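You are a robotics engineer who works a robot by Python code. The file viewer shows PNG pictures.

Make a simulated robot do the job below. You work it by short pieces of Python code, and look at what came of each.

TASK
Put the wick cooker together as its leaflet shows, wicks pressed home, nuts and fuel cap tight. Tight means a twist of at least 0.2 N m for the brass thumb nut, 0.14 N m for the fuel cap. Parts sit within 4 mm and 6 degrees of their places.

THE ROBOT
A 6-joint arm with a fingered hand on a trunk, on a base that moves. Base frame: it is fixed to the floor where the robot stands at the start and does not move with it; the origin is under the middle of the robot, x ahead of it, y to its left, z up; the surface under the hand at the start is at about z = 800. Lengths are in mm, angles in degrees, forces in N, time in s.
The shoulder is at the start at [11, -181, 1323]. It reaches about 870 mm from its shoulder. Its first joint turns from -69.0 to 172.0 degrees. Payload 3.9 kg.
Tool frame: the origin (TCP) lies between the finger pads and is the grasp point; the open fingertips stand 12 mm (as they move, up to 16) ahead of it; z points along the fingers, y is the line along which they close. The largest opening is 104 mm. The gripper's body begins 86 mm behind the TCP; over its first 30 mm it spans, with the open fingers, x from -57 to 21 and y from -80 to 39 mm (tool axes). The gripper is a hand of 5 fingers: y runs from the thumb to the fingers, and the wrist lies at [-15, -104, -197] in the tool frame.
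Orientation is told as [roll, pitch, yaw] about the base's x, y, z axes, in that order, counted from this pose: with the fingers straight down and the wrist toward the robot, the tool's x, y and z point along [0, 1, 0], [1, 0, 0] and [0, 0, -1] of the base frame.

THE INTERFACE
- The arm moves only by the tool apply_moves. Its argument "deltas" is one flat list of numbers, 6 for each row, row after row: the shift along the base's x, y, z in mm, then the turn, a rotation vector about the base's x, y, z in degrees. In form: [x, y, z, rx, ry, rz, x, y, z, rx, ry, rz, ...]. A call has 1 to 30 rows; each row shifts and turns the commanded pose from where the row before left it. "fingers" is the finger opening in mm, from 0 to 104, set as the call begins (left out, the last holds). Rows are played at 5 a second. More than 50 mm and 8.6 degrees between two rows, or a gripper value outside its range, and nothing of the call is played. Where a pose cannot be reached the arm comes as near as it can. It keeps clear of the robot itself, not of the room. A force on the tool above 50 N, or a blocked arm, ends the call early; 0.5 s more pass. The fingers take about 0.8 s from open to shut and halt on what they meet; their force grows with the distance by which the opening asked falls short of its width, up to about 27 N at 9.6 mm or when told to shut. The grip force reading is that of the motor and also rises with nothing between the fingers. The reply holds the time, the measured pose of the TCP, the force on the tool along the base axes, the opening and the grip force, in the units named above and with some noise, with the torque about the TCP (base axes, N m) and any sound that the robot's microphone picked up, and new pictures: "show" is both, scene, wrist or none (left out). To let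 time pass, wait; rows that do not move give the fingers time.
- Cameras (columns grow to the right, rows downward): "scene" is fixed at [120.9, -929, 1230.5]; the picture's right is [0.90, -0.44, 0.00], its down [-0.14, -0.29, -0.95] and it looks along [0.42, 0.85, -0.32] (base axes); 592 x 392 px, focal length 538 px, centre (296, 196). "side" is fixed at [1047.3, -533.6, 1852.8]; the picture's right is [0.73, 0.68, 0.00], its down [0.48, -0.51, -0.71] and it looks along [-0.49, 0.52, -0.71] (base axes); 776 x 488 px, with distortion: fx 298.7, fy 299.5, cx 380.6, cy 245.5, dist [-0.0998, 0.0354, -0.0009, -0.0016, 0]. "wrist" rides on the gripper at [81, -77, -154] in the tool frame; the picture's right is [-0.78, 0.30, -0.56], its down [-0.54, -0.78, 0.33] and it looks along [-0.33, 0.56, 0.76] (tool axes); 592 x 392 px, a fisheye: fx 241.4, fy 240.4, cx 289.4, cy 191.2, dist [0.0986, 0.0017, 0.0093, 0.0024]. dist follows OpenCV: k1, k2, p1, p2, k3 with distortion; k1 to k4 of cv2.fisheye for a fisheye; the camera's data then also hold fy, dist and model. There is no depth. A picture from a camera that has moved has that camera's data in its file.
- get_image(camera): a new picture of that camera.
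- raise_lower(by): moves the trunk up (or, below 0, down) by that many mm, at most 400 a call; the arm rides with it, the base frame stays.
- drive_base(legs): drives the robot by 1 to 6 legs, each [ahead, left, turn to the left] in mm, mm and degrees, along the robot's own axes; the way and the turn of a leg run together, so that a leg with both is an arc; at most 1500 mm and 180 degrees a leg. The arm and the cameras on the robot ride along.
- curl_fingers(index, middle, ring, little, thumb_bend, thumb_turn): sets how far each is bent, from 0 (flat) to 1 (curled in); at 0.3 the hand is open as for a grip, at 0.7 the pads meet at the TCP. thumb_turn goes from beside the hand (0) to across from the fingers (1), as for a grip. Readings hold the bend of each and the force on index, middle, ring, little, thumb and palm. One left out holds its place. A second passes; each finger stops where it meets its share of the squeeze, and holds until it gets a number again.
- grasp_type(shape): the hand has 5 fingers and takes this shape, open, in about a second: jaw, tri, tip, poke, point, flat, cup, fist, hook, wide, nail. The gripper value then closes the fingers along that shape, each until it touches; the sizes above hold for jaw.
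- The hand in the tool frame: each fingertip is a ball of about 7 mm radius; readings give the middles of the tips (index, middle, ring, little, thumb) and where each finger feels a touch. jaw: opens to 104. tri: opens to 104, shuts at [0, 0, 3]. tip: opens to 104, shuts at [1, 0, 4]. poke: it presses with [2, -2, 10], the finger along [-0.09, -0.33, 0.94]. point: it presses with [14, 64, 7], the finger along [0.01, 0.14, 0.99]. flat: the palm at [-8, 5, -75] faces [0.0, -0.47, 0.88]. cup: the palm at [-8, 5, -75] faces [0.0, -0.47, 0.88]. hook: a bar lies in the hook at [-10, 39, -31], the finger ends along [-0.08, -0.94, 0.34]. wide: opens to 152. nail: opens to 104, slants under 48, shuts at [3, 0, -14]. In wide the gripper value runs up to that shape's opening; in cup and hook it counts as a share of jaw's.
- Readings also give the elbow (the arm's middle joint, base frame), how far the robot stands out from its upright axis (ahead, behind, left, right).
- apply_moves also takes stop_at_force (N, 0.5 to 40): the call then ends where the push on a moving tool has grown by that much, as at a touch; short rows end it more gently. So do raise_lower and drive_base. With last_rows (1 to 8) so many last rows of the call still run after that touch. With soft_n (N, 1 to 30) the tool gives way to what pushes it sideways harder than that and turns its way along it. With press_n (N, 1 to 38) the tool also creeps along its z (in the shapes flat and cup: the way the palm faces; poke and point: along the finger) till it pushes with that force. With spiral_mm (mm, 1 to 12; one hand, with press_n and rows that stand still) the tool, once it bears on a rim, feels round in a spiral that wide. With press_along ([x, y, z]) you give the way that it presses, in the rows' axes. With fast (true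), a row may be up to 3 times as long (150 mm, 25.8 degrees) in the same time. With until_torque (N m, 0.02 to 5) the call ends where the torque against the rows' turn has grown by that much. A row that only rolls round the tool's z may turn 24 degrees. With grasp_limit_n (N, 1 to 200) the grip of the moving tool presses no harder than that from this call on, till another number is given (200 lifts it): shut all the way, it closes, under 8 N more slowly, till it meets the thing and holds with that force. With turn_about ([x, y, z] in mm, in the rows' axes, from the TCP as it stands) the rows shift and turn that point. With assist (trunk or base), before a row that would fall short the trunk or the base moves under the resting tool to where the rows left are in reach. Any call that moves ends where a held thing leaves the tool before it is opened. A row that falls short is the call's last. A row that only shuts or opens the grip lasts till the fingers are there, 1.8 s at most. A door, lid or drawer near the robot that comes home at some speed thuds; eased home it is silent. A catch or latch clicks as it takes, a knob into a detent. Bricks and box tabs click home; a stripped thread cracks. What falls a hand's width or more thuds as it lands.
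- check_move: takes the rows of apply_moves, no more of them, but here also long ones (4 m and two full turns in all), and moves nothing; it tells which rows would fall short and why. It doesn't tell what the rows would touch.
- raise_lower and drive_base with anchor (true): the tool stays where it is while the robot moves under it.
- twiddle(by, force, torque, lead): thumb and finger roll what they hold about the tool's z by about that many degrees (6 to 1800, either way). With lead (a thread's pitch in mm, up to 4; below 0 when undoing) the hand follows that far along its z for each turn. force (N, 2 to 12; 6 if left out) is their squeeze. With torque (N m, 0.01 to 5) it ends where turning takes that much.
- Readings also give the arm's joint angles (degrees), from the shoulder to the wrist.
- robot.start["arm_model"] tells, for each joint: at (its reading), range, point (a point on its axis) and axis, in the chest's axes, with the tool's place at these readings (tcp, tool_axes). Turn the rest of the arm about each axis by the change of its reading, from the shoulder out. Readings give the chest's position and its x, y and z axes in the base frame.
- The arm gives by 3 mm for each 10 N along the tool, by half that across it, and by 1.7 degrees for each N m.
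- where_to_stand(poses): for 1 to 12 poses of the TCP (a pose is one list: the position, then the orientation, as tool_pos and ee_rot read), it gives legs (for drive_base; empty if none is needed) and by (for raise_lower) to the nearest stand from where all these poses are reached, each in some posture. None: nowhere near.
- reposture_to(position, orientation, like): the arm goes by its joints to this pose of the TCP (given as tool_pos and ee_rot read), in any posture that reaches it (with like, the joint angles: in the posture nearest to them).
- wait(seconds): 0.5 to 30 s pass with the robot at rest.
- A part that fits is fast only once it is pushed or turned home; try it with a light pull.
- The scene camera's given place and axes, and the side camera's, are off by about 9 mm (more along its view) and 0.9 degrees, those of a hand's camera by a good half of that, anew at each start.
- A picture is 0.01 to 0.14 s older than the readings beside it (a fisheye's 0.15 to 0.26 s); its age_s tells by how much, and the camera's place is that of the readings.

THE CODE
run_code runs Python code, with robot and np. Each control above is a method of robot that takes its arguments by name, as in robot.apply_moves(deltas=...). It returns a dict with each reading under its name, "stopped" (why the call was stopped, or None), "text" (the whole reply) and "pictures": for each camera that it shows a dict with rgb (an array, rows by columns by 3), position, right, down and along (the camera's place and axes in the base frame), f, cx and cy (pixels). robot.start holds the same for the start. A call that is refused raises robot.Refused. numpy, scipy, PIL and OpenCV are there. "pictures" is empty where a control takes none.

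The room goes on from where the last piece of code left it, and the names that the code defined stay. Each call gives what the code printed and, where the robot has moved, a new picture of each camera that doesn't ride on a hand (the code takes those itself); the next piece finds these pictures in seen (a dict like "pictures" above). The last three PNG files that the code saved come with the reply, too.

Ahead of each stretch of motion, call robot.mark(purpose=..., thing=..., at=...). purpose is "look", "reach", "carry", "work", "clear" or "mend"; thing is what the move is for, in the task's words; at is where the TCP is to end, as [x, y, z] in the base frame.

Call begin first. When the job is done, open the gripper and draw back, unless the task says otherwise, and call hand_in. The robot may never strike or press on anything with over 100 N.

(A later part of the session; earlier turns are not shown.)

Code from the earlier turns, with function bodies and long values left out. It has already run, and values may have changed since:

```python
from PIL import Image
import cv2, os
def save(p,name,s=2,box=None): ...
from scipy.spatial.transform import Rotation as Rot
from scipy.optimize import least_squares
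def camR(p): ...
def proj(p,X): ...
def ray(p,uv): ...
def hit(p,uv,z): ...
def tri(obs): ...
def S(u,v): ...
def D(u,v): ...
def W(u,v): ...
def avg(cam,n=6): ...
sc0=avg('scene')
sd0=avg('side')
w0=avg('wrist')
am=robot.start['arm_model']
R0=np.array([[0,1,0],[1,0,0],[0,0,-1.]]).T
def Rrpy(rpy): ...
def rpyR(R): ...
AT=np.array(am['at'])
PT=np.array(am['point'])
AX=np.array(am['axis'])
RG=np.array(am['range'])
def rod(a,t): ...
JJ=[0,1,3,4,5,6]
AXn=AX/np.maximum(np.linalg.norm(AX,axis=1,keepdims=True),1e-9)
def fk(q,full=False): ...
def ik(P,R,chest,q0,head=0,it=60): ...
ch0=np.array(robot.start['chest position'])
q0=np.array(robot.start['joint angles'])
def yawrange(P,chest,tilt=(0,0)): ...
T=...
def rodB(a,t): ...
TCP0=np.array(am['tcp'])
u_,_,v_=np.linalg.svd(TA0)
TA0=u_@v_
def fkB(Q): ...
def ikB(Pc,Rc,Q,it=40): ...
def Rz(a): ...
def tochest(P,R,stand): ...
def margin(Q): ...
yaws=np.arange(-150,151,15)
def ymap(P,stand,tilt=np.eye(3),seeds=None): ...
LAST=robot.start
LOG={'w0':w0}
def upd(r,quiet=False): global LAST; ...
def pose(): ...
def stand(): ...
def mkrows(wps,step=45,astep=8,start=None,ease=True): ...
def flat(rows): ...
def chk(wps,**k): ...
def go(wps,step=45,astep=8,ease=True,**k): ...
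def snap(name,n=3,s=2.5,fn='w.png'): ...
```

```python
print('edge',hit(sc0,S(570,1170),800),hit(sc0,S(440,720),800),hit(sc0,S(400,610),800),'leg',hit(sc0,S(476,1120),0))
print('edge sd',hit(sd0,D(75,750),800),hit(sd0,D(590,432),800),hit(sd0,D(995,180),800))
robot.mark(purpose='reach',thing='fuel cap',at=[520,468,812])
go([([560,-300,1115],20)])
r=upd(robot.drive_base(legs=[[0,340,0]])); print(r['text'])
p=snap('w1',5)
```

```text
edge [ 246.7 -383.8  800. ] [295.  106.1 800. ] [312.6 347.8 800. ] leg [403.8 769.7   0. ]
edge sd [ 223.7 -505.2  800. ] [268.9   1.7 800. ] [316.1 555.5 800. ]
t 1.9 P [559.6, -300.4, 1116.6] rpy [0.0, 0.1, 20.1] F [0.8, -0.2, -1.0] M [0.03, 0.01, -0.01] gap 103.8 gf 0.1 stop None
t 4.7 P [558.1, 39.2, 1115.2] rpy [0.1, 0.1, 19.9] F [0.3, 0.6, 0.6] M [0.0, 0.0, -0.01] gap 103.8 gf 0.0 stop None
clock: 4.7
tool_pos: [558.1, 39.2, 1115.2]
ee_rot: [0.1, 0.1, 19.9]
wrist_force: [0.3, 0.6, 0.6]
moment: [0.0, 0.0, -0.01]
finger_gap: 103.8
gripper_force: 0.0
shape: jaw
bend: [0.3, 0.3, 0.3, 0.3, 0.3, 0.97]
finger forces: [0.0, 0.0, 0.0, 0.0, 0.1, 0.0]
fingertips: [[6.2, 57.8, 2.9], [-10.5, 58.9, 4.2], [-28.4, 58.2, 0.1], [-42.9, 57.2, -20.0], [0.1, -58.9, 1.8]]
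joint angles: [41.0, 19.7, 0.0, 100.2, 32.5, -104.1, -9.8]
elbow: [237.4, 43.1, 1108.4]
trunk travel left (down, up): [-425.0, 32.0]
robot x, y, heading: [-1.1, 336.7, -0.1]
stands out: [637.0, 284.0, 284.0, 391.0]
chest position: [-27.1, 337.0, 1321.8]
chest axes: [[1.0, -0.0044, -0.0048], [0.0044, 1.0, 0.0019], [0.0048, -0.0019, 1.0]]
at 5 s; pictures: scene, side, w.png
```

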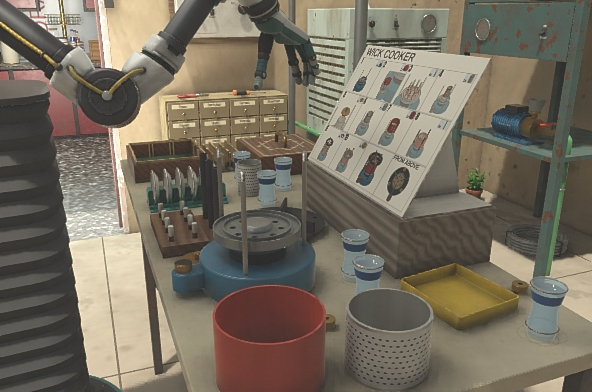

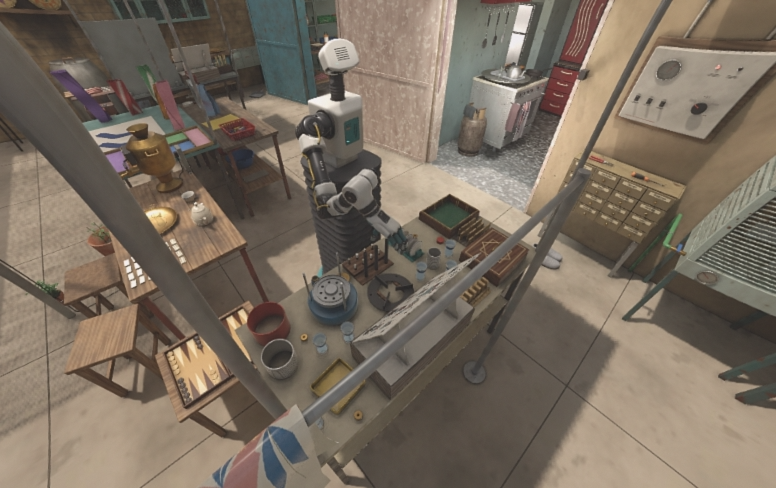

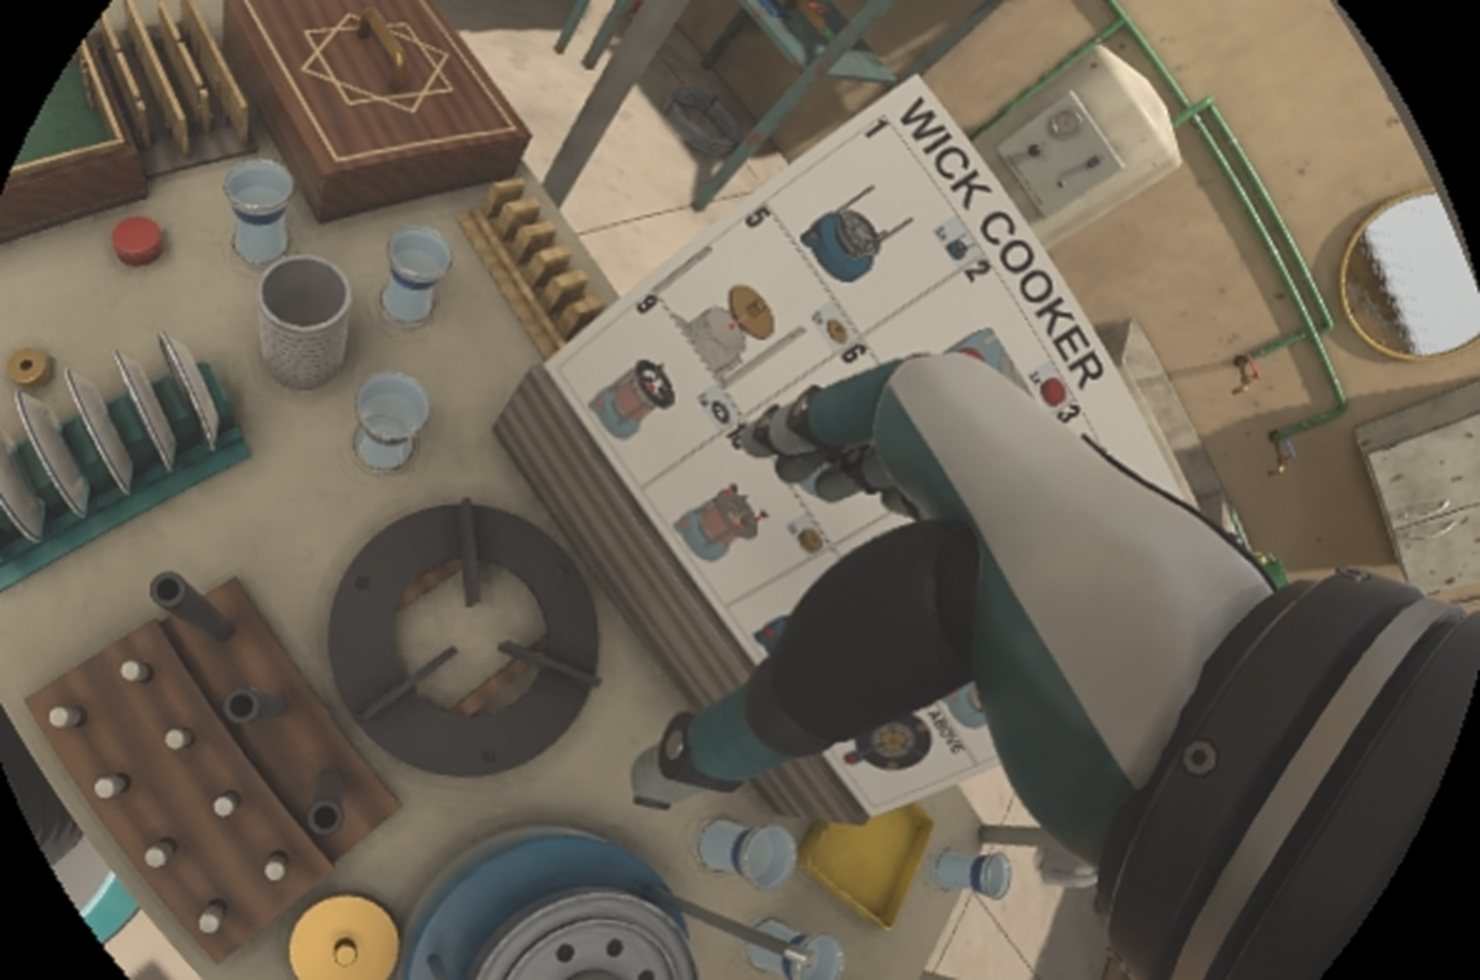

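```python
sc1=avg('scene',10); sd1=avg('side',8); w1=LOG['w1']
def rectify(p,O,U,V,nu,nv):
    uu,vv=np.meshgrid(np.arange(nu)/nu,np.arange(nv)/nv); X=O+uu.reshape(-1,1)*U+vv.reshape(-1,1)*V
    uv=proj(p,X).astype(np.float32); return cv2.remap(p['rgb'],uv[:,0].reshape(nv,nu),uv[:,1].reshape(nv,nu),cv2.INTER_LANCZOS4)
src=np.float32([S(1101,137),S(1473,175),S(1203,651),S(922,478)]); dst=np.float32([[0,0],[1680,0],[1680,1188],[0,1188]])
Image.fromarray(cv2.warpPerspective(sc1['rgb'],cv2.getPerspectiveTransform(src,dst),(1680,1188),flags=cv2.INTER_LANCZOS4)).save('a.png')
TL=np.array([837,159,1168.]);TR=np.array([798,-263,1167.]);BR=np.array([651,-245,915.])
Image.fromarray(rectify(w1,TL-0.05*(TR-TL),(TR-TL)*0.75,(BR-TR)*1.05,1260,1247)).save('b.png')
Image.fromarray(rectify(w0,TL+0.2*(TR-TL)+0.3*(BR-TR),(TR-TL)*0.85,(BR-TR)*0.78,1700,1100)).save('c.png')
```

```text
at 5 s; pictures: a.png, b.png, c.png
```

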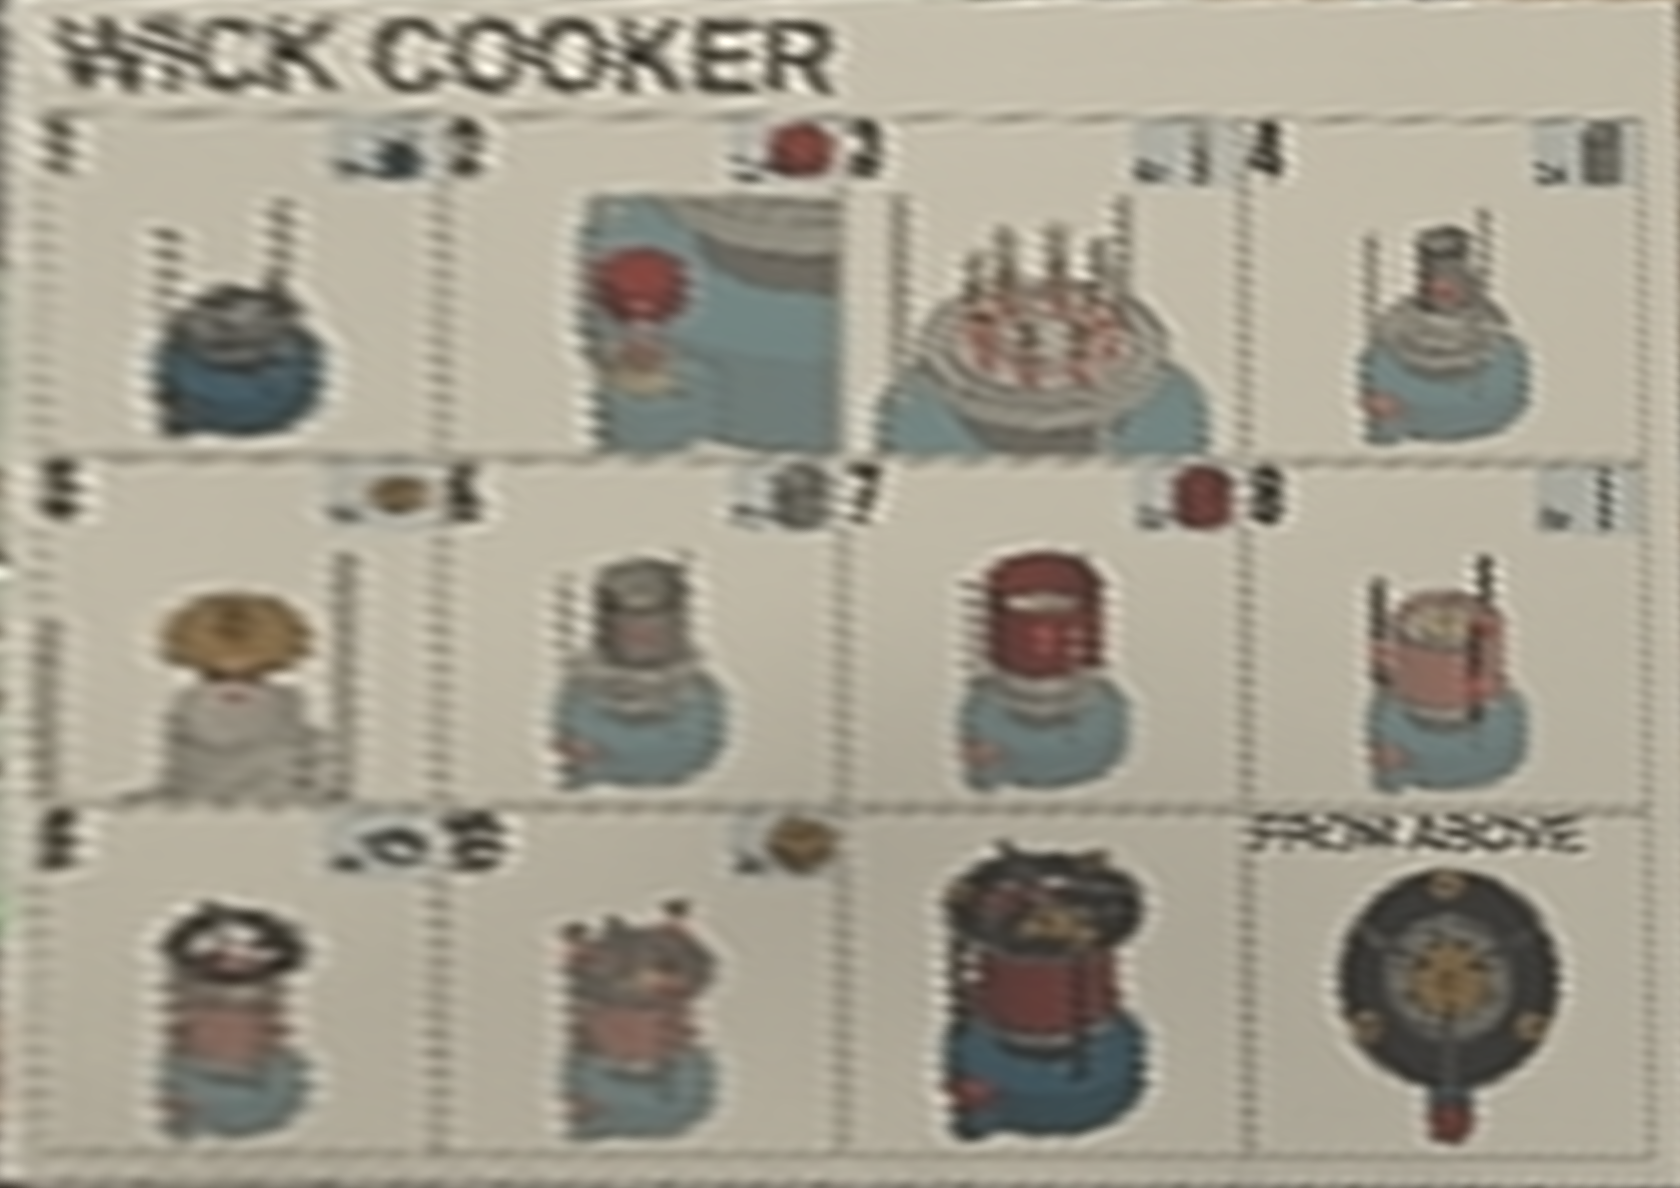

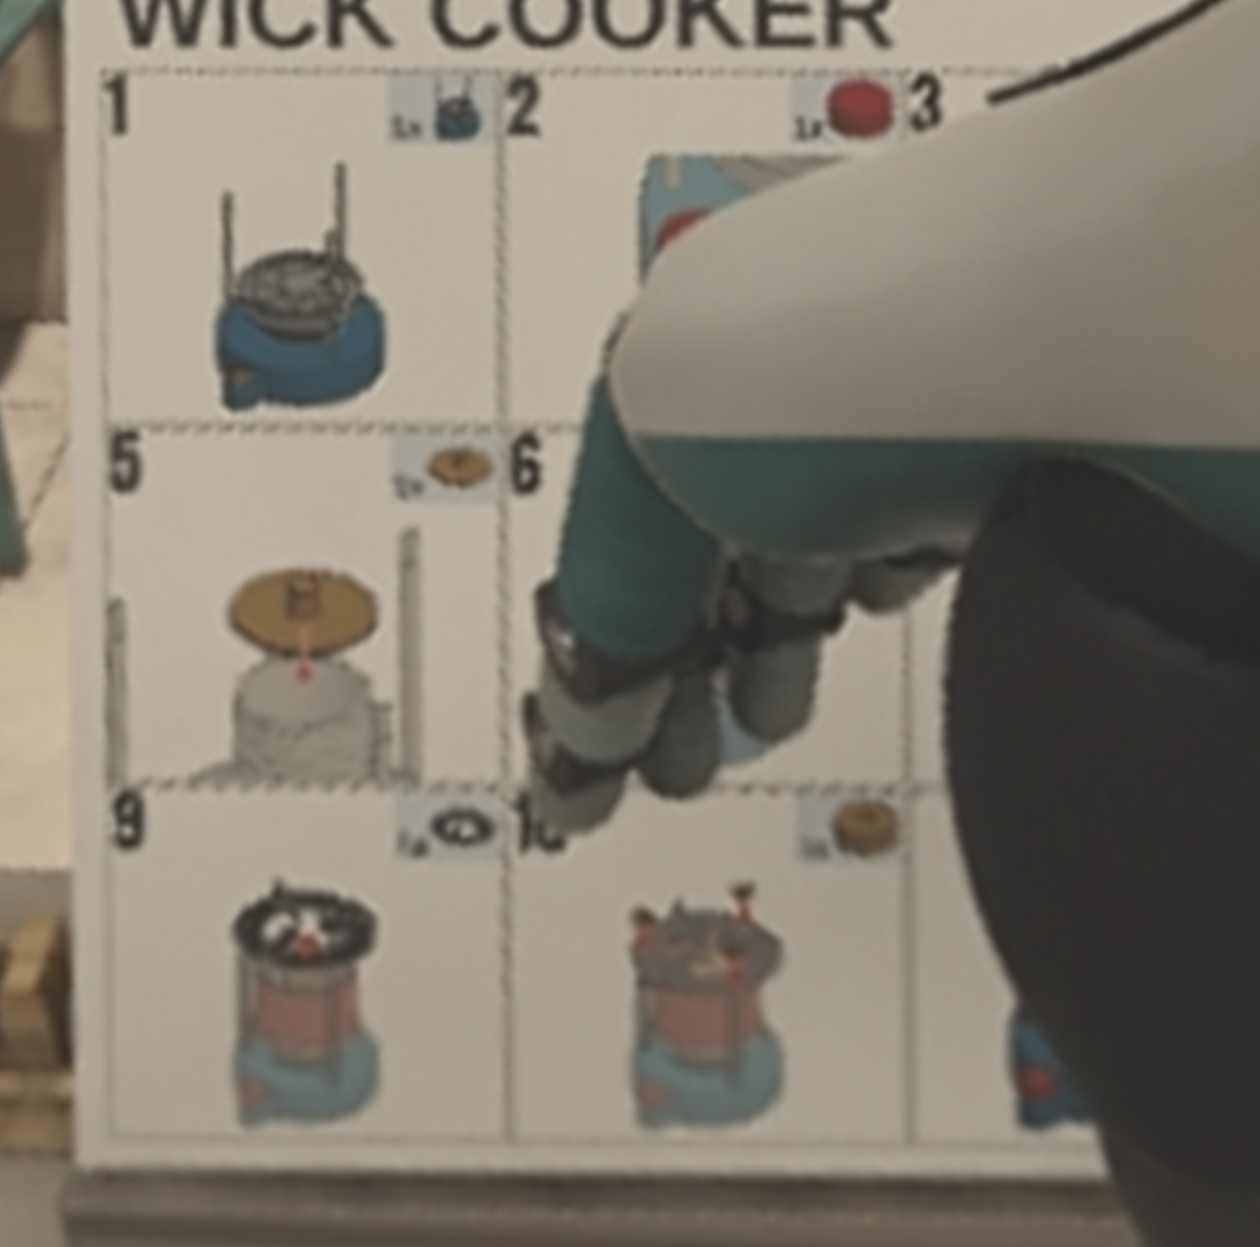

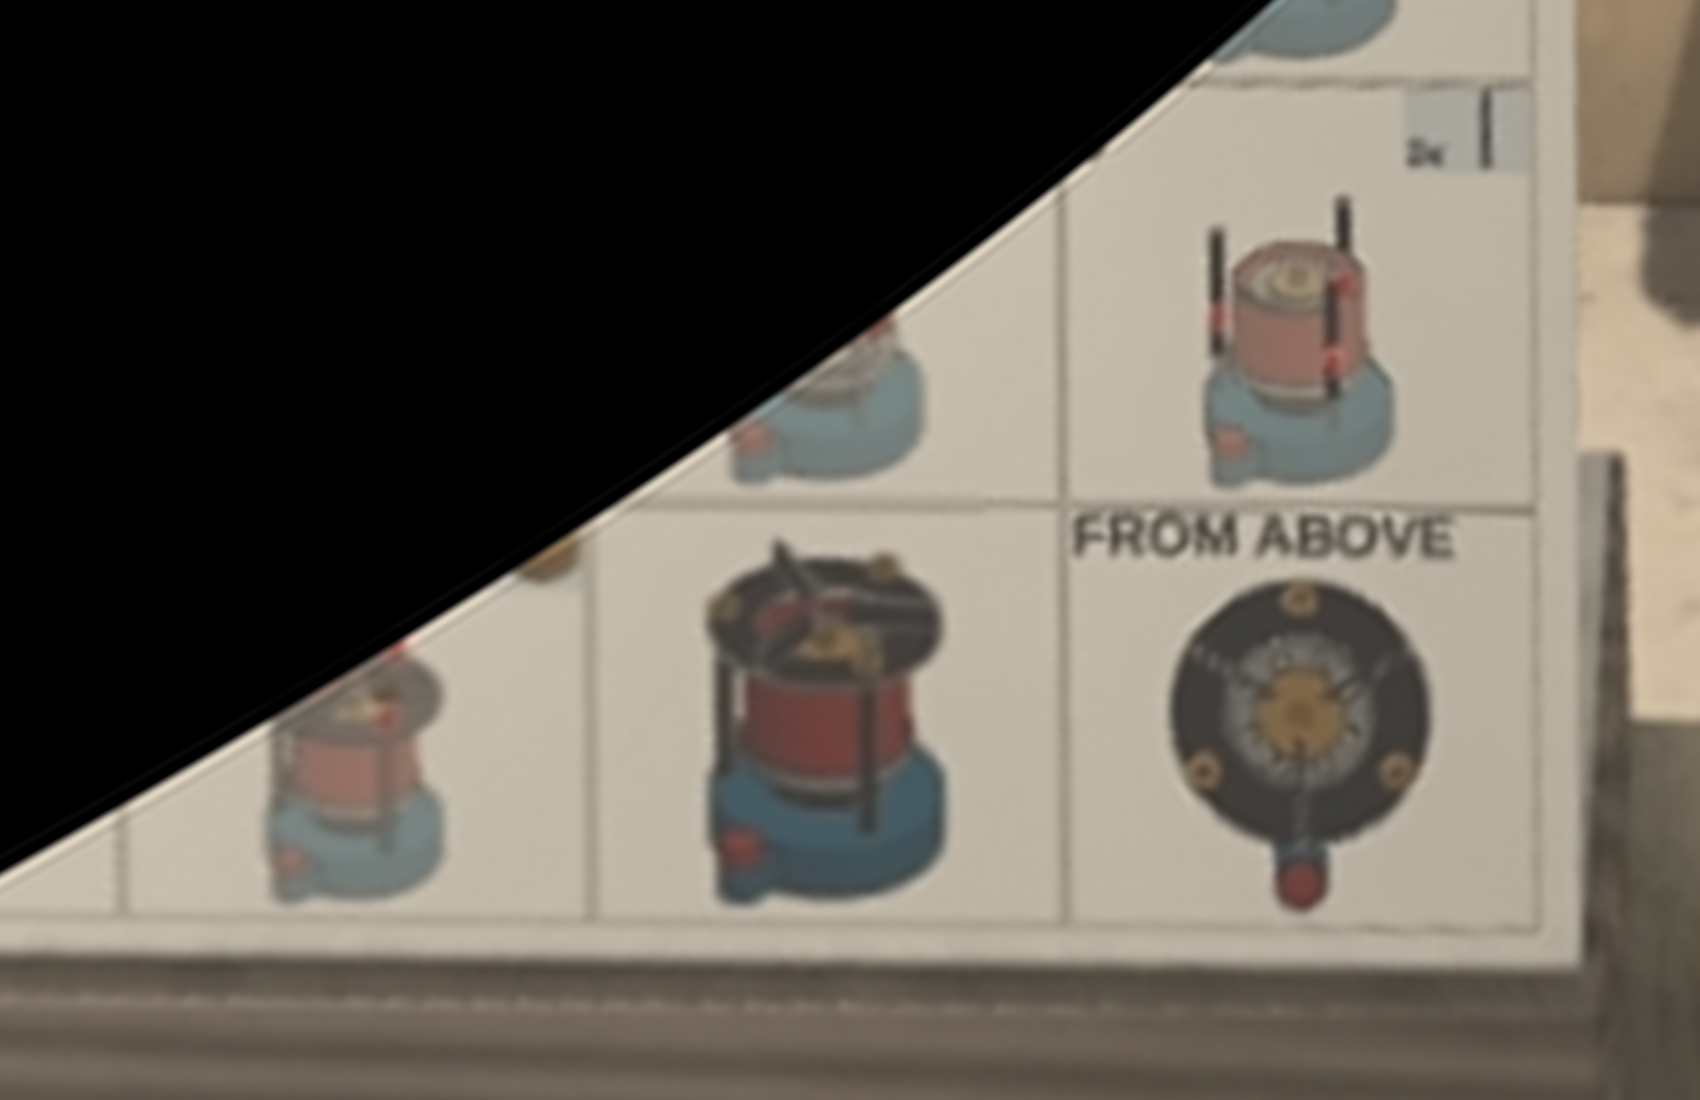

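```python
r=upd(robot.grasp_type(shape='tip')); print(r['fingertips'],r['bend'])
sc2=avg('scene',4); sd2=avg('side',4); T2=pose(); p=snap('w1b',4,fn=None)
save(sc2,'a.png',8,(200,0,350,110))
r=upd(robot.drive_base(legs=[[0,370,0]])); print(r['robot x, y, heading'])
p=snap('w2',5)
```

```text
t 5.6 P [558.6, 38.8, 1116.4] rpy [0.1, 0.1, 19.8] F [0.2, 0.8, 0.2] M [0.0, 0.0, 0.0] gap 103.3 gf 0.0 stop None
[[1.1, 58.3, 3.1], [-8.6, -3.6, -45.9], [-25.4, -7.2, -53.4], [-36.9, -9.0, -56.6], [0.1, -58.9, 1.8]] [0.31, 0.92, 0.93, 0.93, 0.3, 0.97]
t 8.5 P [559.3, 408.6, 1116.1] rpy [0.1, 0.1, 19.8] F [0.3, -0.2, 0.3] M [0.0, -0.01, -0.01] gap 104.1 gf 0.1 stop None
[1.4, 707.9, -0.3]
at 9 s; pictures: scene, side, a.png, w.png
```

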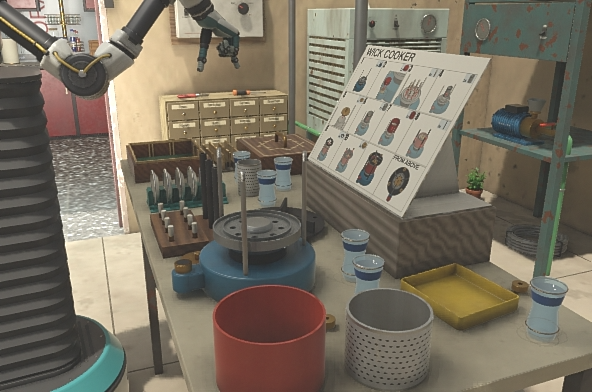

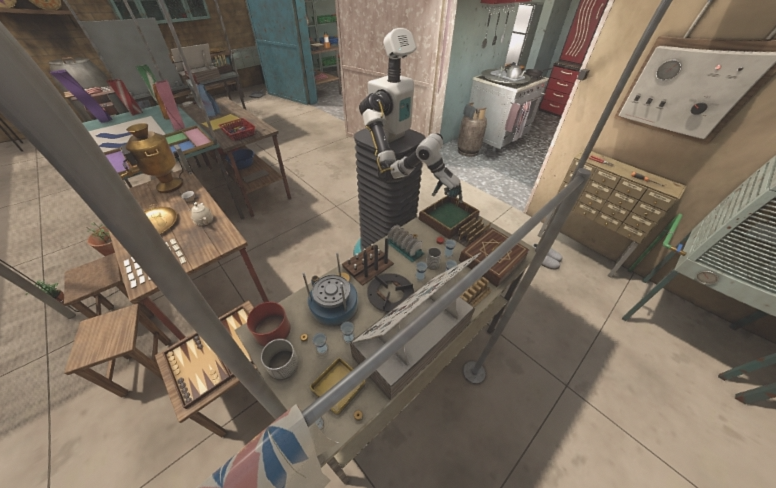

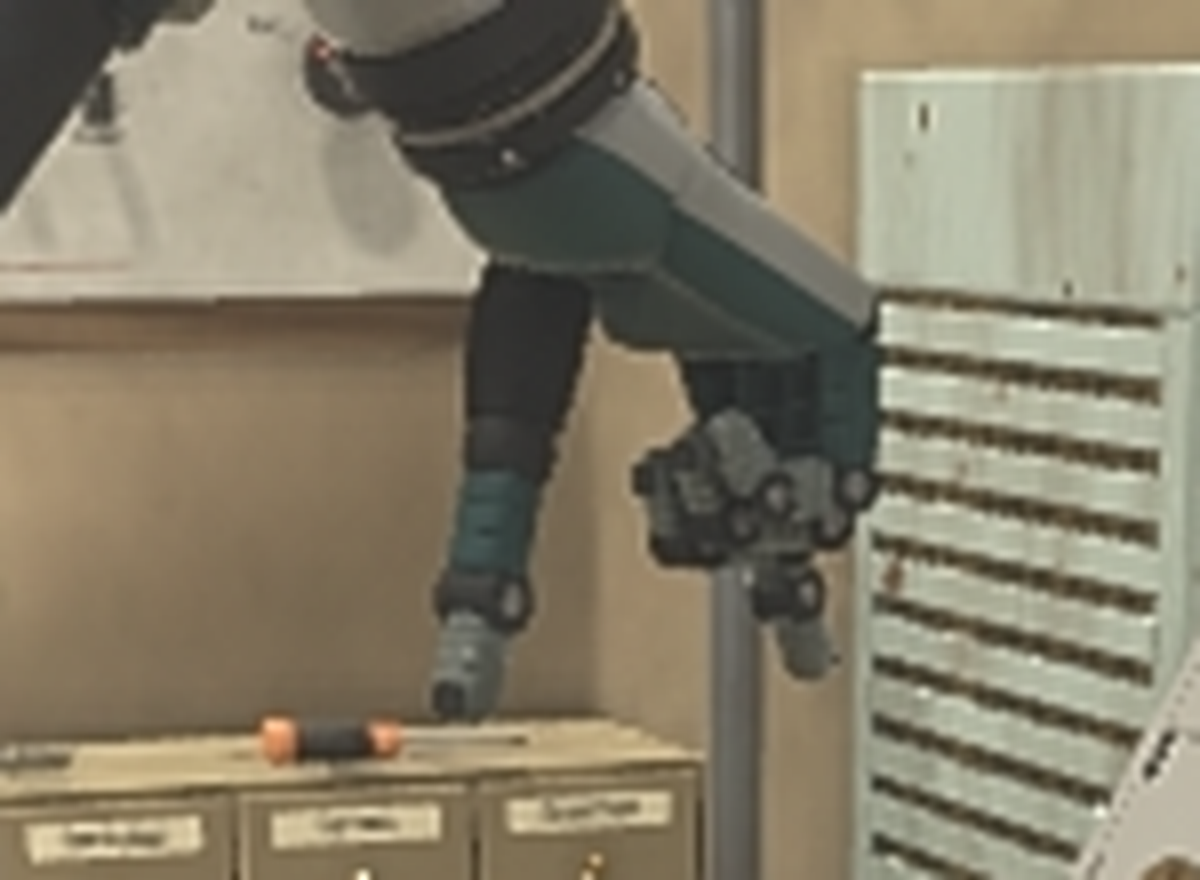

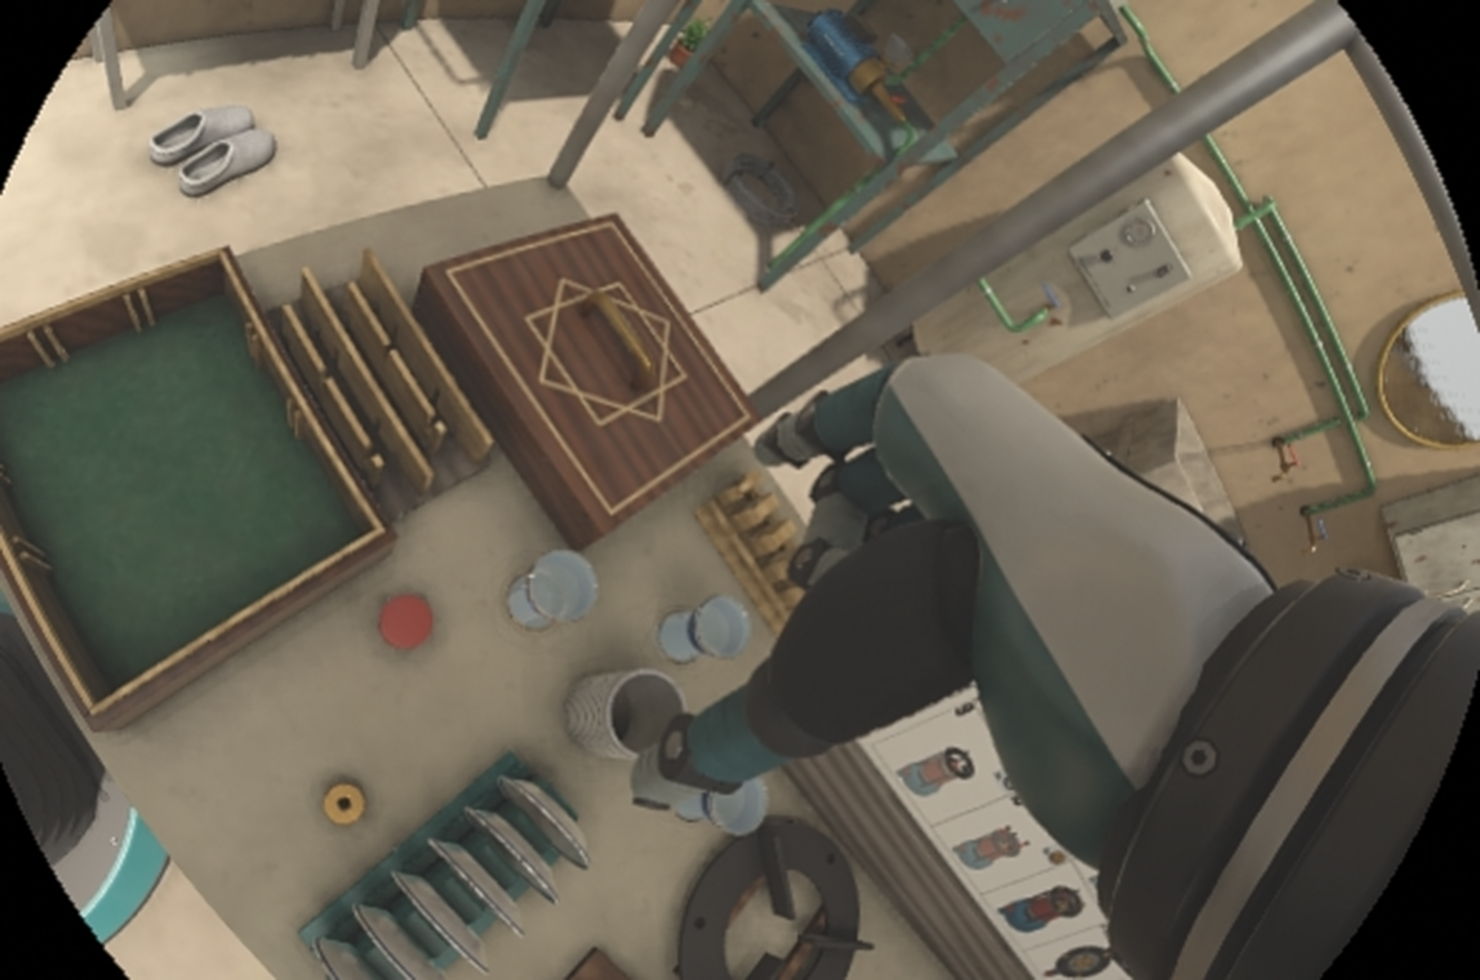

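```python
ps=[robot.get_image(camera='wrist')['pictures']['wrist'] for i in range(5)]
for q in ps: print(q['position'],(1000*q['along']))
CAM={'sc':sc1,'sd':sd1}
OBS={}
def ob(name,**k):
    OBS.setdefault(name,{})
    for c,uv in k.items(): OBS[name][c]=uv
ob('burner',sc=S(775,672),sd=D(556,545),w0=W(178,539))
ob('rodA',sc=S(726,520),sd=D(417,465),w0=W(198,727))
ob('rodB',sd=D(606,517),w0=W(308,262),w1=W(797,956))
ob('rodC',sc=S(656,448),sd=D(585,368))
ob('nut1',sc=S(984,955),sd=D(420,784),w0=W(499,679))
ob('nut2',sc=S(1560,850),sd=D(691,1173),w0=W(722,367))
ob('neck',sc=S(549,787),sd=D(478,493),w0=W(32,772))
ob('leafBR',sc=S(1203,651),sd=D(662,806),w0=W(580,327),w1=W(869,811))
ob('leafBL',sc=S(922,478),w1=W(544,364))
ob('leafTR',sc=S(1473,175),sd=D(812,775))
ob('leafTL',sc=S(1101,137),sd=D(1305,365),w1=W(918,74))
ob('small',sc=S(745,489),sd=D(1072,361),w1=W(305,292))
ob('cap',sd=D(1101,298),w1=W(136,236),w2=W(406,622))
ob('nut3',sd=D(975,278),w1=W(27,365),w2=W(344,804))
ob('rh1',w0=W(132,352),w1=W(489,756),sd=D(754,573))
ob('rh2',w0=W(212,184),w1=W(563,571),w2=W(831,859))
ob('rh3',w1=W(362,583),w2=W(700,922),sd=D(883,481))
ob('boxc1',w1=W(528,130),w2=W(760,418),sd=D(1390,505))
ob('boxc2',w1=W(333,160),w2=W(611,514))
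ob('trayc',w1=W(135,150),w2=W(387,532),sd=D(1152,245))
ob('h1',w0=W(214,462),w1=W(613,947),sd=D(568,592))
ob('h2',w0=W(147,466),w1=W(565,953),sd=D(601,569))
ob('sp1',w1=W(168,590),sd=D(833,293),sc=S(609,461))
ob('sp2',w1=W(241,705),sd=D(780,328),sc=S(626,480))
ob('sp3',w1=W(324,817),sd=D(726,357))
ob('wk1',w1=W(210,918),sc=S(513,679))
ob('wk5',w1=W(275,868),sc=S(583,667),sd=D(677,425))
ob('wk6',w1=W(224,804),sc=S(569,646))
ob('wk7',w1=W(176,738),sc=S(557,623),sd=D(755,374))
ob('wk8',w1=W(131,671),sc=S(545,603))
ob('wk4',w1=W(62,716),sc=S(481,611))
ob('wk3',w1=W(105,787),sc=S(490,632))
ob('wk2',w1=W(157,854),sc=S(500,653))
CAL={'w':np.zeros(6),'sc':np.zeros(6),'sd':np.zeros(6)}
def corr(p,c):
    R=camR(p); q=dict(p); q['position']=np.array(p['position'])+c[:3]@R
    R2=Rot.from_rotvec(np.radians(c[3:])).as_matrix().T@R; q['right'],q['down'],q['along']=R2; return q
def cam(n,cal=None):
    cal=cal or CAL
    if isinstance(n,dict):
        k='w' if n.get('model')=='fisheye' else ('sd' if n.get('model')=='radial' else 'sc'); return corr(n,cal[k])
    if n in CAM: return corr(CAM[n],cal[n])
    return corr(LOG[n],cal['w'])
PTS={}; SIG={}
def BA(verbose=True,extra=None):
    names=[n for n in OBS if len(OBS[n])>1]; views=sorted({c for n in names for c in OBS[n]}); wv=[v for v in views if v not in CAM]
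    X0=np.array([tri([(cam(c),uv) for c,uv in OBS[n].items()])[0] for n in names])
    idx={v:[i for i,n in enumerate(names) if v in OBS[n]] for v in views}
    uvs={v:np.array([OBS[names[i]][v] for i in idx[v]]) for v in views}
    sg={v:np.array([SIG.get((names[i],v),SIG.get(names[i],0.5)) for i in idx[v]])[:,None] for v in views}
    def f(x,out=False):
        cal={'w':x[:6],'sc':x[6:12],'sd':x[12:18]}; dv=x[18:18+6*len(wv)].reshape(-1,6); X=x[18+6*len(wv):].reshape(-1,3); res=[];o={}
        for v in views:
            c=cam(v,cal)
            if v in wv: c=corr(c,dv[wv.index(v)])
            e=proj(c,X[idx[v]])-uvs[v]; res.append((e/sg[v]).ravel()); o[v]=e
        res+= [x[:6]/np.array([4,4,5,.4,.4,.4]),x[6:12]/np.array([7,7,12,.7,.7,.7]),x[12:18]/np.array([7,7,12,.7,.7,.7]),(dv/np.array([.4,.4,.4,.07,.07,.07])).ravel()]
        if extra: res.append(extra(cal,dict(zip(names,X))))
        return o if out else np.concatenate(res)
    x0=np.r_[CAL['w'],CAL['sc'],CAL['sd'],np.zeros(6*len(wv)),X0.ravel()]
    s=least_squares(f,x0,loss='soft_l1',f_scale=2,x_scale='jac',max_nfev=40); x=s.x
    CAL.update({'w':x[:6],'sc':x[6:12],'sd':x[12:18]}); PTS.update(dict(zip(names,x[18+6*len(wv):].reshape(-1,3))))
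    sd_=np.sqrt(np.diag(np.linalg.inv(s.jac.T@s.jac)))
    with np.printoptions(precision=2): print(CAL,'\nsigma w',sd_[:6]); print({v:d for v,d in zip(wv,x[18:18+6*len(wv)].reshape(-1,6))})
    o=f(x,True)
    if verbose:
        for i,n in enumerate(names): print(n,PTS[n],{v:tuple(float(a) for a in np.round(o[v][idx[v].index(i)],1)) for v in OBS[n]})
BA()
```

```text
[ 461.5  460.7 1271.6] [ 634.3 -127.4 -762.5]
[ 461.5  460.7 1271.6] [ 634.3 -127.4 -762.5]
[ 461.5  460.7 1271.6] [ 634.3 -127.4 -762.5]
[ 461.5  460.7 1271.6] [ 634.3 -127.4 -762.5]
[ 461.5  460.7 1271.6] [ 634.3 -127.4 -762.5]
{'w': array([ 0.45,  1.18,  2.62,  0.45, -0.09, -0.53]), 'sc': array([-14.43,  -3.17, -14.16,   0.34,   0.49,   0.17]), 'sd': array([ 9.21,  0.26, -0.59,  0.01,  0.33, -0.07])} 
sigma w [3.19 2.99 3.74 0.22 0.23 0.13]
{'w0': array([-0.15,  0.05,  0.21,  0.05,  0.06, -0.01]), 'w1': array([ 0.16, -0.07, -0.29, -0.03, -0.07, -0.02]), 'w2': array([ 0.  ,  0.03,  0.08, -0.01,  0.01,  0.02])}
burner [ 429.5 -138.7  906.4] {'sc': (-1.4, -0.0), 'sd': (-0.1, 0.1), 'w0': (0.5, -0.3)}
rodA [ 378.7 -210.  1020.6] {'sc': (0.2, -0.1), 'sd': (-0.0, 0.7), 'w0': (-0.2, 0.1)}
rodB [ 516.9 -146.2 1024.1] {'sd': (0.6, 0.4), 'w0': (-0.8, 0.6), 'w1': (3.5, -0.4)}
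rodC [ 393.7  -60.9 1024.1] {'sc': (0.0, 0.0), 'sd': (-0.0, -0.1)}
nut1 [ 465.1 -320.8  811.3] {'sc': (-0.4, 0.0), 'sd': (-0.2, 0.2), 'w0': (0.3, -0.3)}
nut2 [ 813.9 -370.3  810.7] {'sc': (-0.1, 0.2), 'sd': (-0.3, -0.0), 'w0': (0.1, -0.4)}
neck [ 301.2 -127.8  857.1] {'sc': (0.1, 0.2), 'sd': (-0.7, -0.6), 'w0': (-0.0, -0.2)}
leafBR [ 658.3 -238.3  914.6] {'sc': (0.8, -0.5), 'sd': (-0.0, 0.8), 'w0': (-0.8, -0.2), 'w1': (-0.3, 0.9)}
leafBL [695.7 180.2 916.7] {'sc': (-0.1, 0.0), 'w1': (0.1, -0.0)}
leafTR [ 809.6 -255.  1176. ] {'sc': (-0.1, -0.1), 'sd': (-0.0, 0.2)}
leafTL [ 846.3  165.8 1178.4] {'sc': (0.2, 0.1), 'sd': (-0.2, -0.2), 'w1': (-0.0, -0.1)}
small [598.8 320.5 886.6] {'sc': (0.0, -0.1), 'sd': (-0.2, 0.3), 'w1': (-0.1, -0.1)}
cap [534.1 473.3 818.3] {'sd': (-0.4, 0.1), 'w1': (0.0, -0.1), 'w2': (0.0, -0.1)}
nut3 [422.7 410.1 817. ] {'sd': (-0.3, 0.1), 'w1': (-0.1, -0.0), 'w2': (0.1, -0.1)}
rh1 [512.9  -5.8 816.1] {'w0': (0.1, -0.0), 'w1': (-0.1, -0.2), 'sd': (-0.5, -0.1)}
rh2 [649.2  56.1 817.2] {'w0': (0.4, -0.3), 'w1': (-0.6, 0.3), 'w2': (0.0, -0.0)}
rh3 [527.5 143.7 817.9] {'w1': (0.3, -0.3), 'w2': (-0.2, 0.2), 'sd': (-0.6, -0.0)}
boxc1 [883.8 412.9 866.6] {'w1': (0.0, 0.9), 'w2': (0.0, 0.1), 'sd': (1.3, -4.0)}
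boxc2 [688.7 437.3 868.8] {'w1': (0.4, -0.3), 'w2': (-0.4, 0.3)}
trayc [557.7 526.1 852.2] {'w1': (-1.3, -0.0), 'w2': (0.5, -0.2), 'sd': (0.2, 2.7)}
h1 [ 468.9 -127.1  900. ] {'w0': (0.3, 0.3), 'w1': (-0.0, 0.0), 'sd': (6.5, -4.4)}
h2 [ 448.7 -103.2  901.2] {'w0': (0.3, 0.2), 'w1': (-0.0, -0.0), 'sd': (1.0, -6.5)}
sp1 [435.8 177.  960.7] {'w1': (0.1, -0.1), 'sd': (-0.2, 0.9), 'sc': (-0.5, -0.2)}
sp2 [430.1 117.5 960.4] {'w1': (0.0, -0.0), 'sd': (0.0, 0.3), 'sc': (-0.1, -0.1)}
sp3 [425.2  58.4 968.2] {'w1': (-0.0, 0.0), 'sd': (0.0, 0.0)}
wk1 [326.4  49.5 854.6] {'w1': (-0.0, 0.0), 'sc': (0.0, 0.0)}
wk5 [371.8  44.9 856.4] {'w1': (0.1, -0.0), 'sc': (0.0, 0.1), 'sd': (0.0, -0.4)}
wk6 [375.7  90.8 855.6] {'w1': (-0.0, 0.0), 'sc': (0.1, 0.0)}
wk7 [380.1 135.9 857.3] {'w1': (0.0, 0.0), 'sc': (-0.0, 0.1), 'sd': (0.1, -0.2)}
wk8 [383.7 181.  858.3] {'w1': (0.1, -0.0), 'sc': (-0.1, -0.0)}
wk4 [338.9 185.2 857.4] {'w1': (-0.2, 0.1), 'sc': (0.4, 0.1)}
wk3 [333.6 140.4 856.8] {'w1': (0.0, -0.0), 'sc': (-0.0, -0.0)}
wk2 [330.4  94.9 856.6] {'w1': (-0.3, 0.1), 'sc': (0.5, 0.1)}
at 9 s; pictures: none, as the robot has not moved
```

```python
del OBS['h1']['sd'],OBS['h2']['sd'],OBS['boxc1']['sd'],OBS['trayc']['sd']
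print('glass',hit(cam('w2'),W(562,586),878),hit(cam('w2'),W(720,627),878))
robot.mark(purpose='reach',thing='fuel cap',at=[534,473,815])
go([([534,473,895],-12)],fingers=60)
print(LAST['fingertips'])
p=snap('w3',4)
```

```text
glass [618.4 423.  878. ] [692.9 316.3 878. ]
t 10.2 P [533.3, 471.8, 895.3] rpy [-0.2, -0.2, -11.9] F [0.4, 0.3, 0.1] M [-0.01, 0.04, 0.03] gap 59.3 gf 0.0 stop None
[[-0.1, 36.8, 3.6], [-8.4, -3.6, -47.2], [-24.3, -6.5, -55.5], [-35.8, -8.4, -61.4], [-0.8, -37.8, 2.9]]
at 10 s; pictures: scene, side, w.png
```

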